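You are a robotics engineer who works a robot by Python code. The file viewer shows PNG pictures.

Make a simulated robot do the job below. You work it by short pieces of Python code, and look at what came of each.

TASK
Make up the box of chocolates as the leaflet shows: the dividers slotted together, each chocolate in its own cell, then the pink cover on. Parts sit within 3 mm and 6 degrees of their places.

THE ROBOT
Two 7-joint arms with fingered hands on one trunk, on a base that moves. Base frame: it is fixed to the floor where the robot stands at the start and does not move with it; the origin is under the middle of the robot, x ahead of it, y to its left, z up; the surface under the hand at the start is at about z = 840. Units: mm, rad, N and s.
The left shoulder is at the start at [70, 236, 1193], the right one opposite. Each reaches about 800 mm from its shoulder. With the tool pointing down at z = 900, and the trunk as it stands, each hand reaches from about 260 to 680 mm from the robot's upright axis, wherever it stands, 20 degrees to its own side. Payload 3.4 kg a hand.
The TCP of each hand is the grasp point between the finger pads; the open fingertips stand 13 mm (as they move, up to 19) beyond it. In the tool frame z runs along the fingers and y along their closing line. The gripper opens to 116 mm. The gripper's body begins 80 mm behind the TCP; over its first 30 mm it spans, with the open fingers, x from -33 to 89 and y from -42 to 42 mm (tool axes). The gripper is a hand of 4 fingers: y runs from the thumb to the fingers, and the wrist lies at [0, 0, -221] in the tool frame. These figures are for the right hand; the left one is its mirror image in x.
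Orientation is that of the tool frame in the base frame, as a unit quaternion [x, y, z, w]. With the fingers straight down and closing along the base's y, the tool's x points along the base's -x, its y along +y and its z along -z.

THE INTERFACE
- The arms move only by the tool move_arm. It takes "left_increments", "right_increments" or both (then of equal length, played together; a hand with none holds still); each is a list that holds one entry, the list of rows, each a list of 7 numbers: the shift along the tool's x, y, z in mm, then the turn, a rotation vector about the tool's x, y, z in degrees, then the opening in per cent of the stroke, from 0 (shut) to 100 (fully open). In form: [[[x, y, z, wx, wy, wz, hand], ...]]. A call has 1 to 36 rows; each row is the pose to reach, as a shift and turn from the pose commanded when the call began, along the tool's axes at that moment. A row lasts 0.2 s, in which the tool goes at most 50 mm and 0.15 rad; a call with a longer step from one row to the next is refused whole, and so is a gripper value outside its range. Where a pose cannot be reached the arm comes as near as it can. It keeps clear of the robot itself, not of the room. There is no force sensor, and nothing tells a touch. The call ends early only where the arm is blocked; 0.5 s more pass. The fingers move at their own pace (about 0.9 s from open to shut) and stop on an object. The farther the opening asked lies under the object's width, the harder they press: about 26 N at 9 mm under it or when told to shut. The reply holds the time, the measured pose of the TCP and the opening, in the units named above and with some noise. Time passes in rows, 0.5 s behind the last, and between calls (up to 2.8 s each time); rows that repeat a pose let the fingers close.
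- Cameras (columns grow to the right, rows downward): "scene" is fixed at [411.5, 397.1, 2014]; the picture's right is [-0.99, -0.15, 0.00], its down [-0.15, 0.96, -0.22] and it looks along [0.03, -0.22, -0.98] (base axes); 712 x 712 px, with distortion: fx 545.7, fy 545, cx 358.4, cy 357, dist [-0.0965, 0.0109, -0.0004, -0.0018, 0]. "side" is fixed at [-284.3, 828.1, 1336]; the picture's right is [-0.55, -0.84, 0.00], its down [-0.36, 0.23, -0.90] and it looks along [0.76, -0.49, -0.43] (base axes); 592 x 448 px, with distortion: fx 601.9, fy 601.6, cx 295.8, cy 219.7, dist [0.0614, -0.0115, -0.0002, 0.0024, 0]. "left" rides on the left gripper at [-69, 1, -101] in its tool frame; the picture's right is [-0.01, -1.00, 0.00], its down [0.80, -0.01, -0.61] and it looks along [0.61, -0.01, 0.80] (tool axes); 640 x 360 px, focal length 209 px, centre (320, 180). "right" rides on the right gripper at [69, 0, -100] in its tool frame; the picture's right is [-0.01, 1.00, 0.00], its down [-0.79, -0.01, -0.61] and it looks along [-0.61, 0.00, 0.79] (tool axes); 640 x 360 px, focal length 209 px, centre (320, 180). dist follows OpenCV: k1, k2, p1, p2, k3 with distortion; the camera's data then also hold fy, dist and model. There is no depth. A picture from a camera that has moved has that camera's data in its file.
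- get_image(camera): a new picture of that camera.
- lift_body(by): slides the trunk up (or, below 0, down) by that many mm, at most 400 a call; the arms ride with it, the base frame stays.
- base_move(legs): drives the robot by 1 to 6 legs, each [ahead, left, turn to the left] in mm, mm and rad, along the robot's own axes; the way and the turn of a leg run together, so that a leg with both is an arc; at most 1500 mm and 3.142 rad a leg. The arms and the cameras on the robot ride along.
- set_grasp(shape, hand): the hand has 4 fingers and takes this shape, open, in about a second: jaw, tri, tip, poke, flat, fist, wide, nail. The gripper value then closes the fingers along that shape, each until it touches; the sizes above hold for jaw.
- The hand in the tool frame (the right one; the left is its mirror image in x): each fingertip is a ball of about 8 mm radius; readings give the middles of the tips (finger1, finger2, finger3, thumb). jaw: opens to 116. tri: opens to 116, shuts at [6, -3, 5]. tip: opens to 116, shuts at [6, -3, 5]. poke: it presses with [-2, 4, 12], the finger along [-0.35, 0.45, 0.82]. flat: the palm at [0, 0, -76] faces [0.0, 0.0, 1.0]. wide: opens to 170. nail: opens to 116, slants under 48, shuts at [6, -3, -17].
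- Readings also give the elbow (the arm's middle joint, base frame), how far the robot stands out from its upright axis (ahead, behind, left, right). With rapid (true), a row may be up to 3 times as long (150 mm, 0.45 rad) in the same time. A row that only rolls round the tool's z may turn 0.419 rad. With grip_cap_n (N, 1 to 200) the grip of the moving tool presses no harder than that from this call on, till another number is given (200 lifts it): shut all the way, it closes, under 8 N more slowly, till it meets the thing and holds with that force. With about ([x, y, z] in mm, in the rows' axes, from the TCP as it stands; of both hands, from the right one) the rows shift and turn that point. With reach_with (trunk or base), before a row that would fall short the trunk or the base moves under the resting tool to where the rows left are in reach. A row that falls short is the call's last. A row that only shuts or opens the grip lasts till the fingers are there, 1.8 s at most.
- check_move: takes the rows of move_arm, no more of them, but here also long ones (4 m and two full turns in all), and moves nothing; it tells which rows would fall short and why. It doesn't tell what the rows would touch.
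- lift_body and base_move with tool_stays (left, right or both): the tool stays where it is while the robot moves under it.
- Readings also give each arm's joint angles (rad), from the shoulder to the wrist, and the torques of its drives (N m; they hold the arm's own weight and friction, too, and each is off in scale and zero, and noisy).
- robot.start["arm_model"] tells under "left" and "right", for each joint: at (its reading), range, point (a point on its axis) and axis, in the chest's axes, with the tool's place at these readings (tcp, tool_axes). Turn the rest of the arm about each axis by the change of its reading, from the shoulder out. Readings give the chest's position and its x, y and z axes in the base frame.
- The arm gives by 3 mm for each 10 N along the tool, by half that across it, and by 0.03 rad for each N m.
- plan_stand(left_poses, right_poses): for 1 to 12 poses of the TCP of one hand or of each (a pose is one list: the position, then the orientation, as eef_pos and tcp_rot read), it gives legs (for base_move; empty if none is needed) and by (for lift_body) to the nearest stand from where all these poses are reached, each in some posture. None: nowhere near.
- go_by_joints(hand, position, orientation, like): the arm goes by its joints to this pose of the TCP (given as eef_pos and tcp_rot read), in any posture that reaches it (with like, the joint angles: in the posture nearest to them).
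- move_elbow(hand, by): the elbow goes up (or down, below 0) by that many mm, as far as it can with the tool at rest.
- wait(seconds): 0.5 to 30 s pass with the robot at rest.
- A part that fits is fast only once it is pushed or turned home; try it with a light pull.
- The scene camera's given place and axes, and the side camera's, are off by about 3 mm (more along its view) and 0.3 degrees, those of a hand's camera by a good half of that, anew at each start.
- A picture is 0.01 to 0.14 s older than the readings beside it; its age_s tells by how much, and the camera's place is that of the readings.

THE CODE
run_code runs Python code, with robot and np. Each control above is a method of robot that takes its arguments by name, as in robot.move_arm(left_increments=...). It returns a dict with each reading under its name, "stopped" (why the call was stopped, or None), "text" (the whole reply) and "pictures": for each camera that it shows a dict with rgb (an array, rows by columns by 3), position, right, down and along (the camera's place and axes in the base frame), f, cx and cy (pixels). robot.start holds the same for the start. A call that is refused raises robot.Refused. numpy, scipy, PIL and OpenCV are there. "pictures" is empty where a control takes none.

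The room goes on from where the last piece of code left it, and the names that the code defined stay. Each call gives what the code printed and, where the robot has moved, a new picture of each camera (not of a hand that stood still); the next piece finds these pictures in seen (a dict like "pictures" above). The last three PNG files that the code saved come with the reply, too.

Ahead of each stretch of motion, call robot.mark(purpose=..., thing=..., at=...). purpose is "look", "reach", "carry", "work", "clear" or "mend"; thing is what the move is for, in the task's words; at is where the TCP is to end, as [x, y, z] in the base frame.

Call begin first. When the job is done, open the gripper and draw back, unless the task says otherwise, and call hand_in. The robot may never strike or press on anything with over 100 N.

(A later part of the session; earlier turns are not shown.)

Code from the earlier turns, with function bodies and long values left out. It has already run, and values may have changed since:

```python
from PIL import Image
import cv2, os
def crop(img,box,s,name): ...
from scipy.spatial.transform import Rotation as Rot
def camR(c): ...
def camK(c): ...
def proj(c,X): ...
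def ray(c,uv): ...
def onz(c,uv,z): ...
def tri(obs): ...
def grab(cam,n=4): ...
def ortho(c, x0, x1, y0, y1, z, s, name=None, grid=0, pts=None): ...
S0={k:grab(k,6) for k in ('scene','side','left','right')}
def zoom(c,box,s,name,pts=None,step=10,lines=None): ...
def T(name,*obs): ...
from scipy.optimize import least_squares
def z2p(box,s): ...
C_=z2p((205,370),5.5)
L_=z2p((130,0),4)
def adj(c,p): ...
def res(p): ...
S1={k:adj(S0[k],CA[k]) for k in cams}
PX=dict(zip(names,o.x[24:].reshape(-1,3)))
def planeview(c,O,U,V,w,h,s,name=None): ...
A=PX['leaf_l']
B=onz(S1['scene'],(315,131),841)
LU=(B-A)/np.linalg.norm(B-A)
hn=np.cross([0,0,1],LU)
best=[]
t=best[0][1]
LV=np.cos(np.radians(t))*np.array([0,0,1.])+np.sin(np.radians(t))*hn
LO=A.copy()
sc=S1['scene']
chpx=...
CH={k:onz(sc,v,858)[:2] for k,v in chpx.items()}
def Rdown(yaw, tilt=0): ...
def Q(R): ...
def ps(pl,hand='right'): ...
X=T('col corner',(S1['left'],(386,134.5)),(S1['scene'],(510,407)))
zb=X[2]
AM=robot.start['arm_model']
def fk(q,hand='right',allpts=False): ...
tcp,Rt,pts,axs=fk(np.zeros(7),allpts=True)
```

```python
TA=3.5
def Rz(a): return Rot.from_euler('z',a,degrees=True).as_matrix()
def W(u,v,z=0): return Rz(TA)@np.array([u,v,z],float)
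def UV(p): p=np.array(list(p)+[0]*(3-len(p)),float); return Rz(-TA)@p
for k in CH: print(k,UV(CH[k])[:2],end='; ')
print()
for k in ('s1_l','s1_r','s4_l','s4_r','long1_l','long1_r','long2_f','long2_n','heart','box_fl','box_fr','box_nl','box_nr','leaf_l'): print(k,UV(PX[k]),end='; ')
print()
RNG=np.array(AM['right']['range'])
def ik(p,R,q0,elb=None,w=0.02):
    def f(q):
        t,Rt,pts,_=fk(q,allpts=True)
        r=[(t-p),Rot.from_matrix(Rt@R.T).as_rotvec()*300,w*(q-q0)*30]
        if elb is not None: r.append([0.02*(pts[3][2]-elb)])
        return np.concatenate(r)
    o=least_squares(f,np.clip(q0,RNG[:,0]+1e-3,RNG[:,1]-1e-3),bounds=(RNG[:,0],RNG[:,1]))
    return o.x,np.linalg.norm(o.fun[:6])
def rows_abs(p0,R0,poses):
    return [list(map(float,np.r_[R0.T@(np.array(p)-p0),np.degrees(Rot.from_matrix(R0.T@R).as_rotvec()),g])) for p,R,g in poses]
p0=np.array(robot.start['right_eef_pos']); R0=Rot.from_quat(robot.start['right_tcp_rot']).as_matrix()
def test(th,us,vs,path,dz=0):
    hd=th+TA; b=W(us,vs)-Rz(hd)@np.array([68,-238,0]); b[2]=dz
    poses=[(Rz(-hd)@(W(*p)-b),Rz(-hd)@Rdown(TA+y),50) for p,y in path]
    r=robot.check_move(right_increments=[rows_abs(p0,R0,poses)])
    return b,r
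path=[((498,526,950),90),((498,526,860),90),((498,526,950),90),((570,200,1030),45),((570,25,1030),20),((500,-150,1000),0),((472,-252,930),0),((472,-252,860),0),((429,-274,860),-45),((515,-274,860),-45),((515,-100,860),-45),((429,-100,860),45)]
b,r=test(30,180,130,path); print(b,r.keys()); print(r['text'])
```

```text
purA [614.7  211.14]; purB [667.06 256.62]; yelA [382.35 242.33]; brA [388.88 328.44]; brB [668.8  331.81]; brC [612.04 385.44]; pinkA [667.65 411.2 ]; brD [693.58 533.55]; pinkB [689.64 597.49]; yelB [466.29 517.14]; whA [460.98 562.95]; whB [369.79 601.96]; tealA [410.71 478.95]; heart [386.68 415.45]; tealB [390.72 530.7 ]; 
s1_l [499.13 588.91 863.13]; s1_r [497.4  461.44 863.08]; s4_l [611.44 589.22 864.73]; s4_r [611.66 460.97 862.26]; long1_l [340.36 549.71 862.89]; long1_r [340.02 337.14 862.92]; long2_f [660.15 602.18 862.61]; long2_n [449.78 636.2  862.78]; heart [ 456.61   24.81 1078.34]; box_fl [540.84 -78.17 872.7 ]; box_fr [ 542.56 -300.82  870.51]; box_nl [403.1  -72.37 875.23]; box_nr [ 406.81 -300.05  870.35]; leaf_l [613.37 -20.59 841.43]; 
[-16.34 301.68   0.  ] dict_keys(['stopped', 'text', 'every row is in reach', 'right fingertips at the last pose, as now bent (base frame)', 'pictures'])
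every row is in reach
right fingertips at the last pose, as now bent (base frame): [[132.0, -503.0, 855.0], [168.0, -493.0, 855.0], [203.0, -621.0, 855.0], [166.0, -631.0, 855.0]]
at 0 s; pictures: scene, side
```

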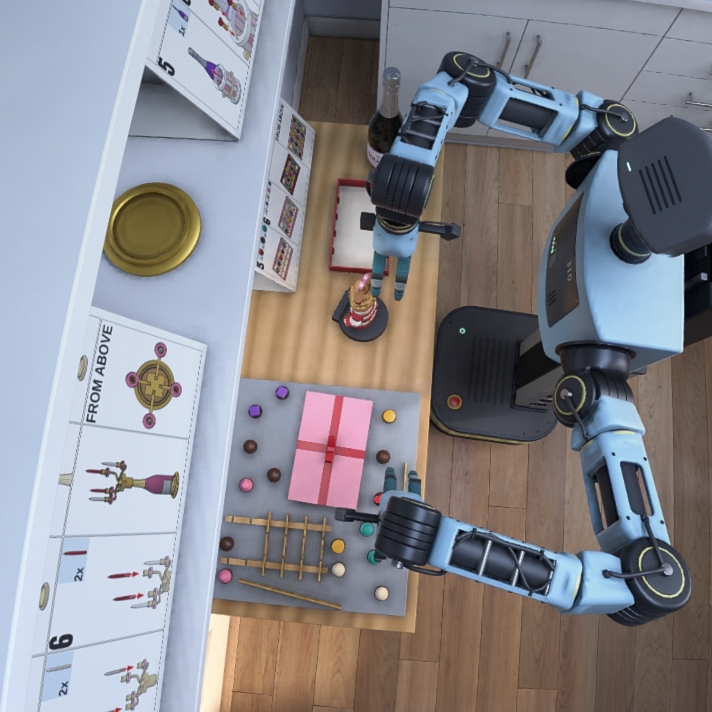

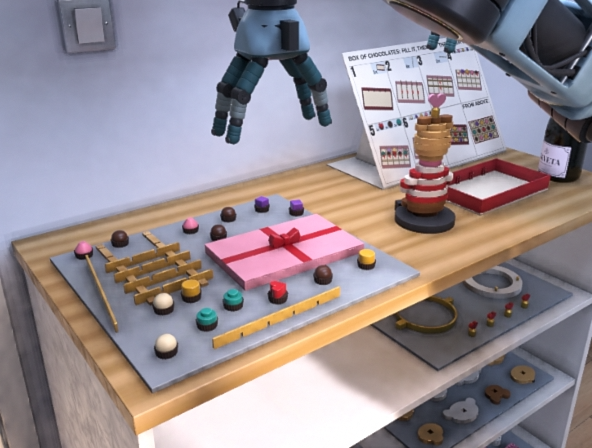

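```python
def segdist(a,b,c,d,n=30):
    A=a+np.linspace(0,1,n)[:,None]*(b-a); B=c+np.linspace(0,1,n)[:,None]*(d-c)
    return np.min(np.linalg.norm(A[:,None]-B[None],axis=2))
def elbows(th,us,vs,p,yaw,dz=0):
    hd=th+TA; b=W(us,vs)-Rz(hd)@np.array([68,-238,0]); b[2]=1193+dz
    pt=Rz(-hd)@(W(*p)-b); R=Rz(-hd)@Rdown(TA+yaw); out=[]
    q=np.array([1.8,.8,-1.2,1.2,1.2,-1.5,0])
    for ez in (150,100,50,0,-50,-100,-150):
        def f(q_):
            t,Rt,pts,_=fk(q_,allpts=True)
            return np.r_[t-pt,Rot.from_matrix(Rt@R.T).as_rotvec()*300,.05*(pts[3][2]-ez),.01*(q_-q)]
        o=least_squares(f,q,bounds=(RNG[:,0],RNG[:,1])); t,Rt,pts,_=fk(o.x,allpts=True)
        e=UV(Rz(hd)@pts[3]+b); w=UV(Rz(hd)@pts[5]+b)
        print('  ',ez,'err %.1f'%np.linalg.norm(o.fun[:6]),np.round(o.x,2),e.round(),'stack %.0f'%segdist(e,w,np.array([456,25,841.]),np.array([456,25,1070.])),'bottle %.0f'%segdist(e,w,np.array([440,-378,841.]),np.array([440,-378,1150.])))
for p,y in [((515,-100,862),0),((429,-274,862),0),((498,526,862),90),((570,25,1030),20)]:
    print(p); elbows(30,180,130,p,y)
```

```text
(515, -100, 862)
   150 err 0.0 [-0.39  2.27 -0.91  1.72  2.86 -0.52 -1.96] [ 357.  -26. 1334.] stack 130 bottle 288
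   100 err 0.0 [ 0.27  2.04 -1.14  1.72  2.07 -0.76 -1.46] [ 294. -100. 1293.] stack 135 bottle 278
   50 err 0.0 [ 0.91  1.97 -1.51  1.72  1.76 -1.   -1.35] [ 257. -129. 1243.] stack 135 bottle 268
   0 err 0.0 [ 1.47  2.   -1.85  1.72  1.56 -1.2  -1.33] [ 233. -140. 1193.] stack 135 bottle 265
   -50 err 0.0 [ 1.9   2.08 -2.07  1.72  1.38 -1.39 -1.35] [ 218. -138. 1143.] stack 133 bottle 266
   -100 err 0.0 [ 2.23  2.19 -2.19  1.72  1.2  -1.57 -1.4 ] [ 211. -125. 1093.] stack 130 bottle 271
   -150 err 0.0 [ 2.52  2.33 -2.24  1.72  0.99 -1.76 -1.5 ] [ 213.  -98. 1043.] stack 125 bottle 278
(429, -274, 862)
   150 err 0.1 [ 0.2   2.06 -1.6   1.35  2.86 -0.72 -2.42] [ 288. -102. 1293.] stack 262 bottle 105
   100 err 0.0 [ 0.2   2.06 -1.6   1.35  2.86 -0.72 -2.42] [ 288. -102. 1292.] stack 262 bottle 105
   50 err 0.0 [ 1.07  2.13 -1.85  1.35  2.05 -0.97 -2.02] [ 207. -139. 1243.] stack 281 bottle 105
   0 err 0.0 [ 1.5   2.21 -1.91  1.35  1.71 -1.19 -1.94] [ 175. -145. 1193.] stack 284 bottle 105
   -50 err 0.0 [ 1.82  2.28 -1.92  1.35  1.44 -1.39 -1.94] [ 162. -140. 1143.] stack 282 bottle 105
   -100 err 0.0 [ 2.13  2.35 -1.89  1.35  1.18 -1.58 -1.99] [ 163. -126. 1093.] stack 275 bottle 105
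   -150 err 0.0 [ 2.45  2.42 -1.83  1.35  0.86 -1.77 -2.11] [ 181. -101. 1043.] stack 260 bottle 105
(498, 526, 862)
   150 err 0.3 [ 1.86 -0.06 -2.57  1.12  2.45 -0.92 -1.91] [ 395.  291. 1249.] stack 327 bottle 678
   100 err 0.1 [ 1.86 -0.06 -2.57  1.12  2.45 -0.92 -1.91] [ 395.  291. 1249.] stack 327 bottle 678
   50 err 0.0 [ 1.84 -0.03 -2.5   1.12  2.36 -0.95 -1.88] [ 401.  285. 1243.] stack 317 bottle 671
   0 err 0.0 [ 1.62  0.16 -2.05  1.12  1.83 -1.18 -1.73] [ 426.  251. 1193.] stack 259 bottle 630
   -50 err 0.0 [ 1.39  0.22 -1.66  1.12  1.47 -1.38 -1.71] [ 429.  235. 1143.] stack 224 bottle 613
   -100 err 0.0 [ 1.16  0.2  -1.27  1.12  1.12 -1.58 -1.76] [ 414.  233. 1093.] stack 214 bottle 612
   -150 err 0.0 [ 0.92  0.06 -0.81  1.12  0.66 -1.78 -1.93] [ 377.  249. 1043.] stack 238 bottle 631
(570, 25, 1030)
   150 err 0.0 [ 0.16  2.19 -0.5   1.78  2.15 -1.21 -1.51] [ 295.  -70. 1343.] stack 209 bottle 380
   100 err 0.0 [ 0.39  1.99 -0.53  1.78  1.93 -1.4  -1.41] [ 295.  -99. 1293.] stack 200 bottle 344
   50 err 0.0 [ 0.76  1.82 -0.73  1.78  1.76 -1.58 -1.36] [ 298. -113. 1243.] stack 186 bottle 314
   0 err 0.0 [ 1.69  1.72 -1.49  1.78  1.59 -1.76 -1.34] [ 305. -115. 1193.] stack 167 bottle 299
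   -50 err 0.0 [ 2.73  1.81 -2.38  1.78  1.42 -1.95 -1.35] [ 316. -104. 1143.] stack 143 bottle 301
   -100 err 0.1 [ 2.89  1.86 -2.49  1.78  1.36 -2.01 -1.36] [ 320.  -98. 1128.] stack 134 bottle 305
   -150 err 0.3 [ 2.89  1.86 -2.49  1.78  1.36 -2.01 -1.36] [ 320.  -98. 1128.] stack 134 bottle 305
at 0 s; pictures: none, as the robot has not moved
```

```python
def azint(c1,p1,c2,p2):
    a=ray(c1,p1)[:2]; b=ray(c2,p2)[:2]
    s=np.linalg.solve(np.c_[a,-b],c2['position'][:2]-c1['position'][:2]); return c1['position'][:2]+s[0]*a
print('bottle',UV(azint(S1['side'],(559,165),S1['scene'],(391,73))))
LOG=[]; ST=dict(robot.start)
def upd(r,tag=''):
    global ST
    ST=r; LOG.append((tag,{k:v for k,v in r.items() if k!='pictures'}))
    return r
def pose(r=None):
    r=r or ST; return np.array(r['right_eef_pos'],float),Rot.from_quat(r['right_tcp_rot']).as_matrix()
def yawof(R): return np.degrees(np.arctan2(-R[1,0],-R[0,0]))-TA
def show(r=None):
    r=r or ST; p,R=pose(r)
    print('t',r['time'],'stopped',r['stopped'],'uvz',UV(p),'yaw %.2f'%yawof(R),'zax',np.round(Rz(-TA)@R[:,2],4).tolist(),'open',r['right_opening'])
    print('  q',r['right_joint angles'],'elbow',UV(r['right_elbow']).round(),'base',r['robot x, y, heading'],'chest',r['chest position'])
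    print('  tips',r['right_fingertips'],'tq',r['right_joint torques'])
b=W(180,195)-Rz(30+TA)@np.array([68,-238,0]); print(b)
robot.mark(purpose='reach',thing='short divider',at=W(498,525,865).tolist())
r=upd(robot.base_move(legs=[[float(b[0]),float(b[1]),0],[0,0,float(np.radians(30+TA))]])); print(r['text']); show()
```

```text
bottle [ 436.25 -381.4     0.  ]
[-20.31 366.56   0.  ]
time: 4.3
left_eef_pos: [16.2, 929.7, 1124.3]
left_tcp_rot: [-0.29, 0.957, -0.001, 0.0]
left_opening: 116.0
left_shape: jaw
left_fingertips: [[-19.1, 66.7, 4.5], [18.8, 66.7, 4.7], [18.8, -65.5, 4.9], [-19.2, -66.4, 4.8]]
left_joint angles: [0.45, 2.065, -0.267, 1.915, 2.065, -1.625, 1.751]
left_joint torques: [4.85, 9.79, 4.59, -3.29, 0.03, -0.03, -0.03]
left_elbow: [-252.3, 783.8, 1313.6]
right_eef_pos: [298.9, 620.5, 1176.3]
right_tcp_rot: [-0.29, 0.957, -0.002, -0.002]
right_opening: 116.0
right_shape: jaw
right_fingertips: [[18.6, 66.0, 4.9], [-19.4, 65.6, 4.2], [-19.2, -66.4, 4.9], [19.5, -66.3, 5.3]]
right_joint angles: [1.798, 0.061, -1.171, 1.386, 1.737, -2.012, -0.164]
right_joint torques: [11.62, 0.56, 4.54, -0.16, 0.16, 0.09, -0.04]
right_elbow: [383.3, 357.8, 1266.0]
trunk travel left (down, up): [-700.0, 240.0]
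robot x, y, heading: [-24.7, 361.2, 0.583]
stands out: [451.0, 263.0, 550.0, 299.0]
chest position: [-18.7, 364.0, 1194.5]
chest axes: [[0.8324, 0.5542, -0.0024], [-0.5542, 0.8324, -0.0014], [0.0012, 0.0025, 1.0]]
t 4.3 stopped None uvz [ 336.22  601.1  1176.3 ] yaw 30.22 zax [-0.003, -0.0048, -1.0] open 116.0
  q [1.798, 0.061, -1.171, 1.386, 1.737, -2.012, -0.164] elbow [ 404.  334. 1266.] base [-24.7, 361.2, 0.583] chest [-18.7, 364.0, 1194.5]
  tips [[18.6, 66.0, 4.9], [-19.4, 65.6, 4.2], [-19.2, -66.4, 4.9], [19.5, -66.3, 5.3]] tq [11.62, 0.56, 4.54, -0.16, 0.16, 0.09, -0.04]
at 4 s; pictures: scene, right, left, side
```

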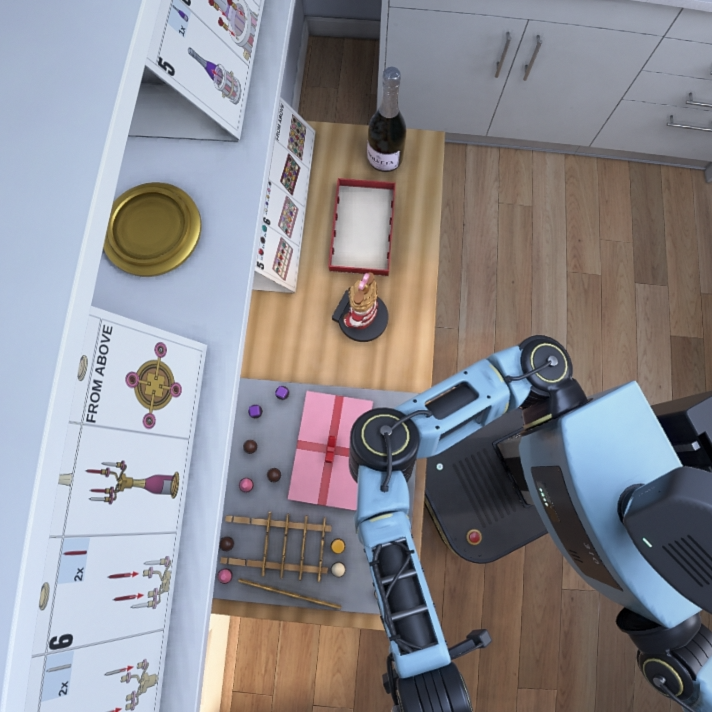

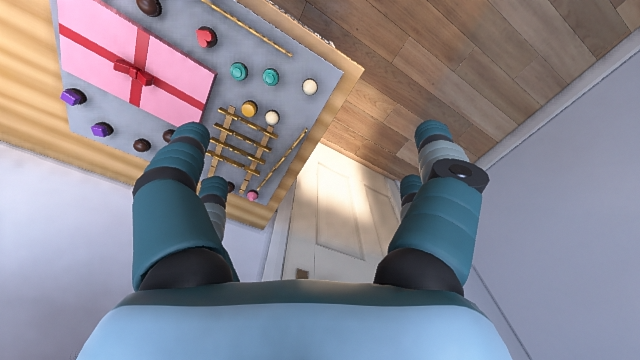

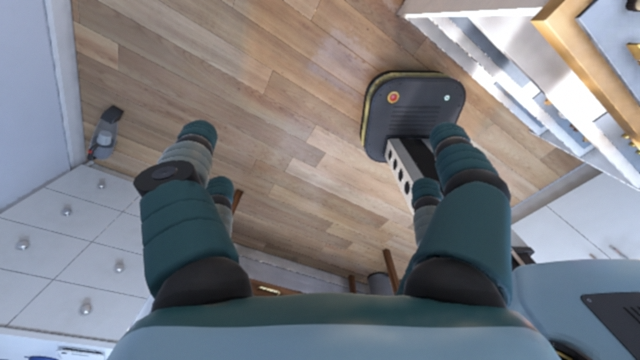

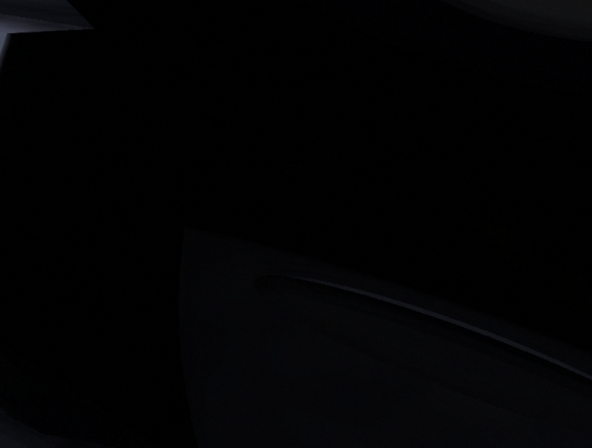

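```python
from scipy.spatial.transform import Slerp
VIEWS=[]
CMD=list(pose())+[100.]
def Ruv(yaw,tx=0,ty=0):
    # tool down, yaw in table frame; tx,ty: small leans about the tool's own x,y (deg)
    return Rdown(TA+yaw)@Rot.from_rotvec(np.radians([tx,ty,0])).as_matrix()
def G(mm): return float(np.clip(mm/116*100,0,100))
def mkpath(wps,vmax=44,vend=None,rnd=40,wmax=0.135,v0=None):
    # wps: list of (p,R,g); corners rounded; eased ends
    Ps=[CMD[0]]+[np.array(w[0],float) for w in wps]; Rs=[CMD[1]]+[w[1] for w in wps]; Gs=[CMD[2]]+[w[2] for w in wps]
    seg=[max(np.linalg.norm(Ps[i+1]-Ps[i]),np.linalg.norm(Rot.from_matrix(Rs[i].T@Rs[i+1]).as_rotvec())/wmax*vmax,1e-3) for i in range(len(wps))]
    s=np.r_[0,np.cumsum(seg)]; L=s[-1]; sl=Slerp(s,Rot.from_matrix(np.array(Rs))); Ps=np.array(Ps)
    lin=lambda t:np.array([np.interp(t,s,Ps[:,k]) for k in range(3)])
    def at(t):
        for i in range(1,len(s)-1):
            r=min(rnd,seg[i-1]/2,seg[i]/2)
            if abs(t-s[i])<r:
                a=(t-s[i]+r)/(2*r); return (1-a)**2*lin(s[i]-r)+2*a*(1-a)*Ps[i]+a*a*lin(s[i]+r)
        return lin(t)
    v0=v0 or vmax*.35; vend=vend or vmax*.25
    n=1
    while True:
        v=np.array([min(vmax,v0*(1+i),vend*(1+1.0*(n-1-i))) for i in range(n)])
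        if v.sum()>=L: break
        n+=1
    ts=np.clip(np.cumsum(v)*L/v.sum(),0,L)
    return [(at(t),sl(t).as_matrix(),float(np.interp(t,s,Gs))) for t in ts]
def play(poses,tag='',check=False,**kw):
    global CMD
    if check:
        r=robot.check_move(right_increments=[rows_abs(CMD[0],CMD[1],poses[:36])]); 
        if 'every row is in reach' not in r['text']: raise RuntimeError(r['text'])
    assert len(poses)<=36,len(poses)
    r=robot.move_arm(right_increments=[rows_abs(CMD[0],CMD[1],poses)],**kw)
    CMD=[np.array(poses[-1][0]),poses[-1][1],poses[-1][2]]
    r['cmd']=list(CMD); upd(r,tag)
    p,R=pose(r)
    print('[%s] rows %d  meas-cmd uvz'%(tag,len(poses)),UV(p-CMD[0]),'rot(deg,uvz)',Rz(-TA)@np.degrees(Rot.from_matrix(R@CMD[1].T).as_rotvec()),'open',r['right_opening'],'stopped',r['stopped'])
    if r['stopped']: print(r['text']); raise RuntimeError('stopped')
    return r
def go(wps,tag='',check=False,cap=None,**kw):
    return play(mkpath(wps,**kw),tag,check,**({'grip_cap_n':cap} if cap else {}))
def look(tag,n=3):
    c=grab('right',n); c['tag']=tag; c['pose']=pose(); c['cmd']=list(CMD); c['tips']=np.array(ST['right_fingertips']); c['q']=ST['right_joint angles']; VIEWS.append(c); return c
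v0=look('stand')
robot.mark(purpose='reach',thing='short divider',at=W(498,517,862).tolist())
r=go([(W(498,517,960),Ruv(90),G(20)),(W(498,517,915),Ruv(90),G(16))],'to s1',check=True); show()
v1=look('s1 hover')
zoom(v1,(140,0,500,220),4,'a.png',step=20)
```

```text
[to s1] rows 12  meas-cmd uvz [-0.32  1.48  3.7 ] rot(deg,uvz) [-0.08  0.08 -0.34] open 17.2 stopped None
t 7.9 stopped None uvz [497.68 518.48 918.7 ] yaw 89.66 zax [-0.0015, -0.0014, -1.0] open 17.2
  q [1.517, 0.546, -1.649, 1.545, 1.527, -1.461, -1.609] elbow [ 454.  215. 1178.] base [-24.7, 361.1, 0.582] chest [-18.4, 362.7, 1190.3]
  tips [[19.9, 16.7, 4.3], [-18.3, 15.9, 3.9], [-19.4, -16.2, 3.7], [18.9, -16.5, 4.6]] tq [12.48, 0.45, 5.24, 0.14, 0.05, -0.06, 0.01]
at 8 s; pictures: scene, right, side, a.png
```

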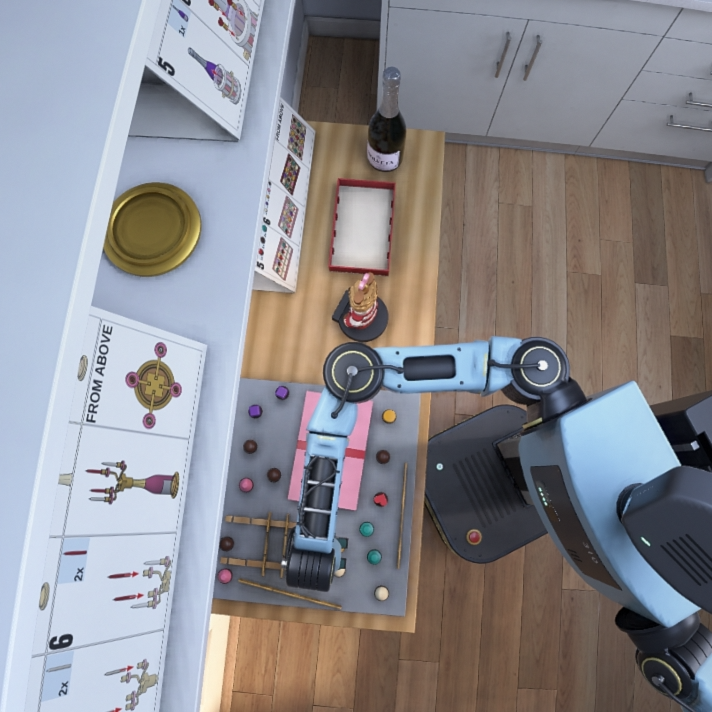

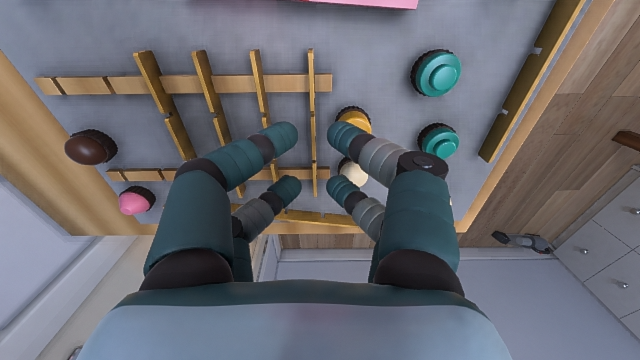

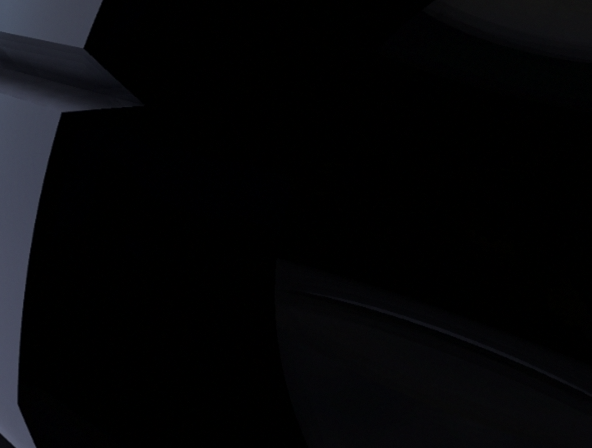

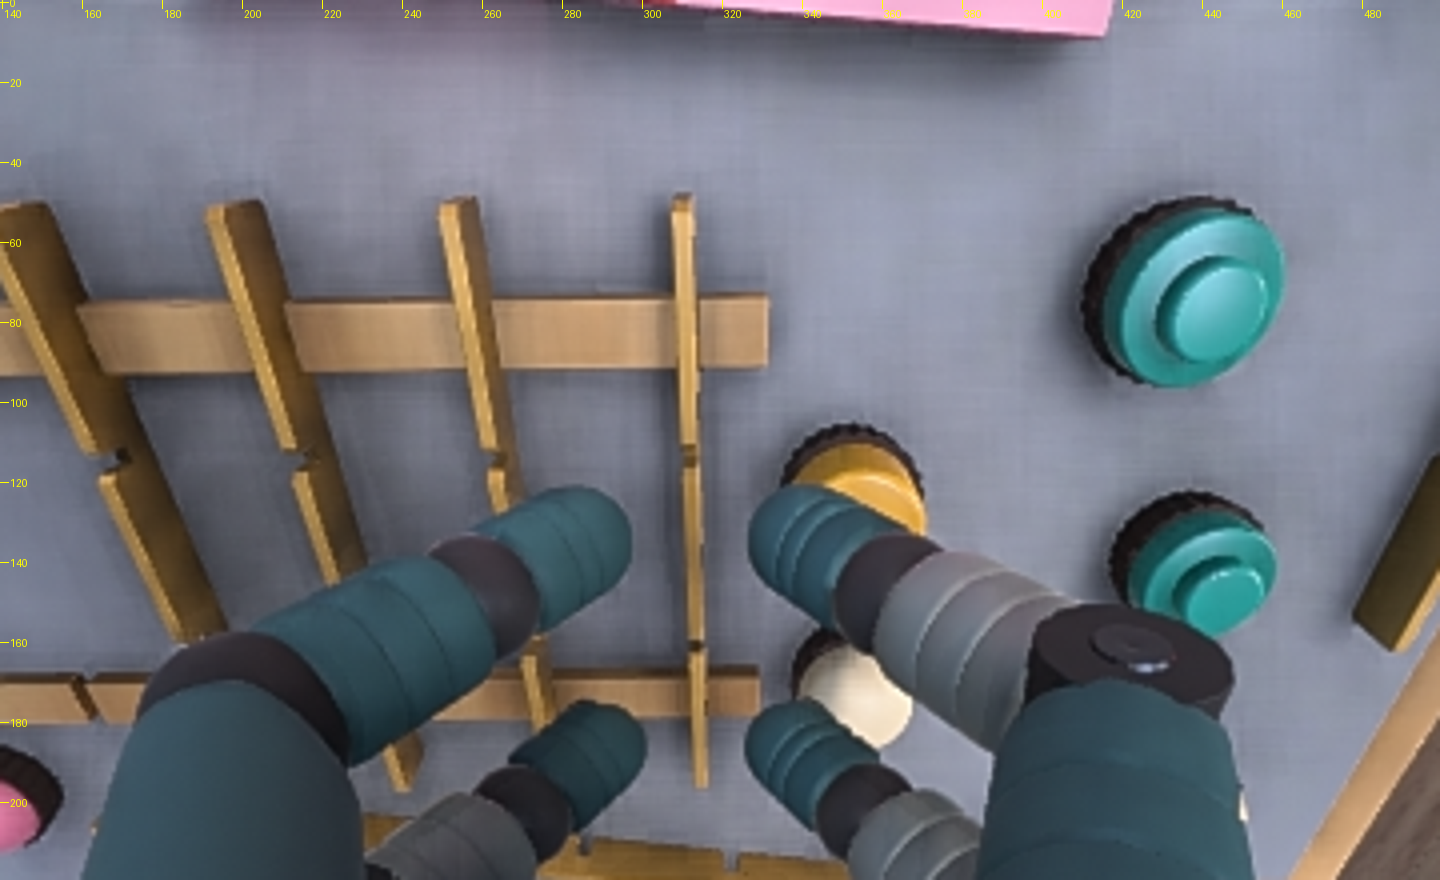

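```python
def camtool(c):
    p,R=c['pose']; return R.T@(c['position']-p), camR(c)@R
for c in VIEWS: print(c['tag'],c['position'],*camtool(c),sep='\n')
print(r['pictures']['right']['position'])
def toolcam(c):
    t,Rm=camtool(c); d=dict(c); d['position']=t; d['right'],d['down'],d['along']=Rm; return d
def onx(c,uv,x):
    v=ray(c,uv); return c['position']+v*(x-c['position'][0])/v[0]
tc=toolcam(v1)
print('tips proj',proj(tc,v1['tips']))
Z=z2p((140,0),4)
for n,p in dict(tipT=Z(577,540),dipT=Z(478,590),pipT=Z(240,725),tip1=Z(803,540),dip1=Z(897,590),pip1=Z(1130,715),mcpT=(187,285),mcp1=(425,285)).items(): print(n,onx(tc,p,19))
for n,p in dict(tipT=Z(602,745),dipT=Z(520,808),tip1=Z(790,745),dip1=Z(865,808)).items(): print(n,onx(tc,p,-19))
for n,p in dict(s1n=Z(683,203),s1f=Z(702,786),s2n=Z(449,207),s3n=Z(215,209),notchN=Z(689,453),notchF=Z(698,648)).items(): print(n,UV(onz(v1,p,863)))
zoom(v1,(140,100,500,330),4,'a.png',step=20,pts=proj(tc,v1['tips']))
```

```text
stand
[ 242.3  583.9 1277.1]
[  67.9     0.71 -100.46]
[[-0.01  1.   -0.  ]
 [-0.79 -0.01 -0.61]
 [-0.61 -0.    0.79]]
s1 hover
[ 468.2  478.2 1018.4]
[ 69.9    0.89 -99.6 ]
[[-0.01  1.   -0.  ]
 [-0.79 -0.01 -0.61]
 [-0.61 -0.    0.79]]
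Traceback (most recent call last):
  File "code15", line 5, in <module>
    print(r['pictures']['right']['position'])
          ~~~~~~~~~~~~~^^^^^^^^^
KeyError: 'right'
at 8 s; pictures: none, as the robot has not moved
```

```python
print(list(r['pictures']), seen['right']['position'], [robot.get_image(camera='right')['pictures']['right']['position'] for i in range(3)])
def toolcam(c):
    t,Rm=camtool(c); d=dict(c); d['position']=t; d['right'],d['down'],d['along']=Rm; return d
def onx(c,uv,x):
    v=ray(c,uv); return c['position']+v*(x-c['position'][0])/v[0]
tc=toolcam(v1); tc['position']=np.array([69,0,-100.])
print('tips proj',proj(tc,v1['tips']))
Z=z2p((140,0),4)
for n,p in dict(tipT=Z(577,540),dipT=Z(478,590),pipT=Z(240,725),tip1=Z(803,540),dip1=Z(897,590),pip1=Z(1130,715),mcpT=(187,285),mcp1=(425,285)).items(): print(n,onx(tc,p,19))
for n,p in dict(tipT=Z(602,745),dipT=Z(520,808),tip1=Z(790,745),dip1=Z(865,808)).items(): print(n,onx(tc,p,-19))
for n,p in dict(s1n=Z(683,203),s1f=Z(702,786),s2n=Z(449,207),s3n=Z(215,209),notchN=Z(689,453),notchF=Z(698,648)).items(): print(n,UV(onz(v1,p,863)))
zoom(v1,(140,100,500,330),4,'a.png',step=20,pts=proj(tc,v1['tips']))
```

```text
[] [ 468.2  478.2 1018.4] [array([ 468.2,  478.2, 1018.4]), array([ 468.2,  478.2, 1018.4]), array([ 468.2,  478.2, 1018.4])]
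tips proj [[351.68 134.22]
 [345.54 189.19]
 [296.06 191.  ]
 [290.2  136.14]]
tipT [ 19.   -20.25   6.48]
dipT [ 19.   -30.61  -7.56]
pipT [ 19.   -47.77 -34.78]
tip1 [19.   10.73  5.96]
dip1 [19.   21.19 -8.32]
pip1 [ 19.    39.86 -34.08]
mcpT [ 19.   -32.09 -75.6 ]
mcp1 [ 19.    24.44 -75.84]
tipT [-19.   -20.67   8.66]
dipT [-19.   -31.48  -6.49]
tip1 [-19.    10.69   8.35]
dip1 [-19.    21.1   -6.95]
s1n [502.61 463.93 863.  ]
s1f [503.08 587.45 863.  ]
s2n [539.78 463.96 863.  ]
s3n [577.   463.72 863.  ]
notchN [503.17 503.96 863.  ]
notchF [502.82 547.08 863.  ]
at 8 s; pictures: a.png
```

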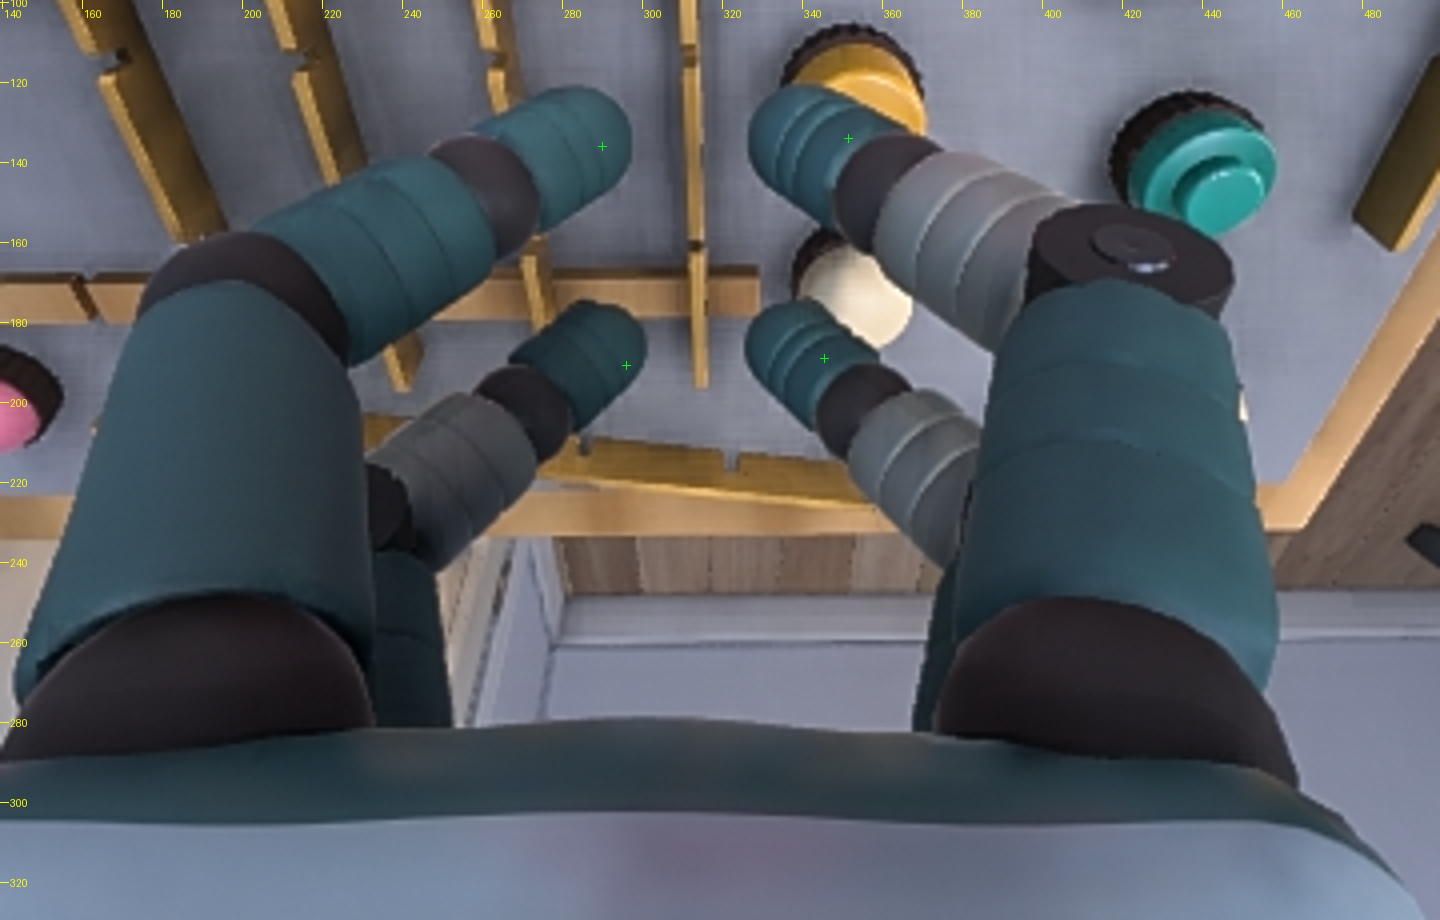

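```python
from scipy.ndimage import map_coordinates, gaussian_filter
def samp(img,uv):
    return np.stack([map_coordinates(img[...,k],[uv[...,1],uv[...,0]],order=1,mode='nearest') for k in range(img.shape[2])],-1)
def edge_search(img,uv,nrm,rng=3,fun=None,sign=0):
    # returns subpixel points of strongest gradient along normals
    t=np.arange(-rng-1,rng+1.01,.125)
    S=samp(img,uv[:,None]+t[None,:,None]*nrm[:,None])
    if fun is not None: S=fun(S)[...,None]
    D=S[:,8:]-S[:,:-8]; tt=(t[8:]+t[:-8])/2
    g=np.linalg.norm(D,axis=2) if sign==0 else np.maximum(sign*D[...,0],0)
    out=[];w=[]
    for gi in g:
        i=int(np.argmax(gi)); lo=i; hi=i
        while lo>0 and gi[lo-1]>.55*gi[i]: lo-=1
        while hi<len(gi)-1 and gi[hi+1]>.55*gi[i]: hi+=1
        ww=gi[lo:hi+1]-.5*gi[i]
        out.append((tt[lo:hi+1]*ww).sum()/max(ww.sum(),1e-9)); w.append(gi[i])
    return uv+np.array(out)[:,None]*nrm,np.array(w)
def rays(c,uv):
    uv=np.asarray(uv,float).reshape(-1,2)
    v=np.c_[(uv[:,0]-c['cx'])/c['f'],(uv[:,1]-c['cy'])/c['f'],np.ones(len(uv))]@camR(c); return v/np.linalg.norm(v,axis=1)[:,None]
def tipedges(c,cen,rad,a0,a1,rng=3):
    a=np.radians(np.linspace(a0,a1,25)); n=np.c_[np.cos(a),np.sin(a)]
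    return edge_search(c['rgb'].astype(float),np.array(cen)+rad*n,n,rng)[0]
TE={0:tipedges(v1,(340.5,135),14,130,260),1:tipedges(v1,(337.3,186),12,130,260),2:tipedges(v1,(289,186),12,-80,50),3:tipedges(v1,(283,135),14.3,-80,50)}
s0r=S0['right']; s0r['pose']=pose(robot.start); s0r['tips']=np.array(robot.start['right_fingertips'])
zoom(v1,(260,110,370,210),10,'a.png',pts=np.vstack(list(TE.values())))
zoom(v0,(40,0,380,240),4,'b.png',step=20)
zoom(v1,(20,0,340,240),4,'c.png',step=20)
```

```text
at 8 s; pictures: a.png, b.png, c.png
```

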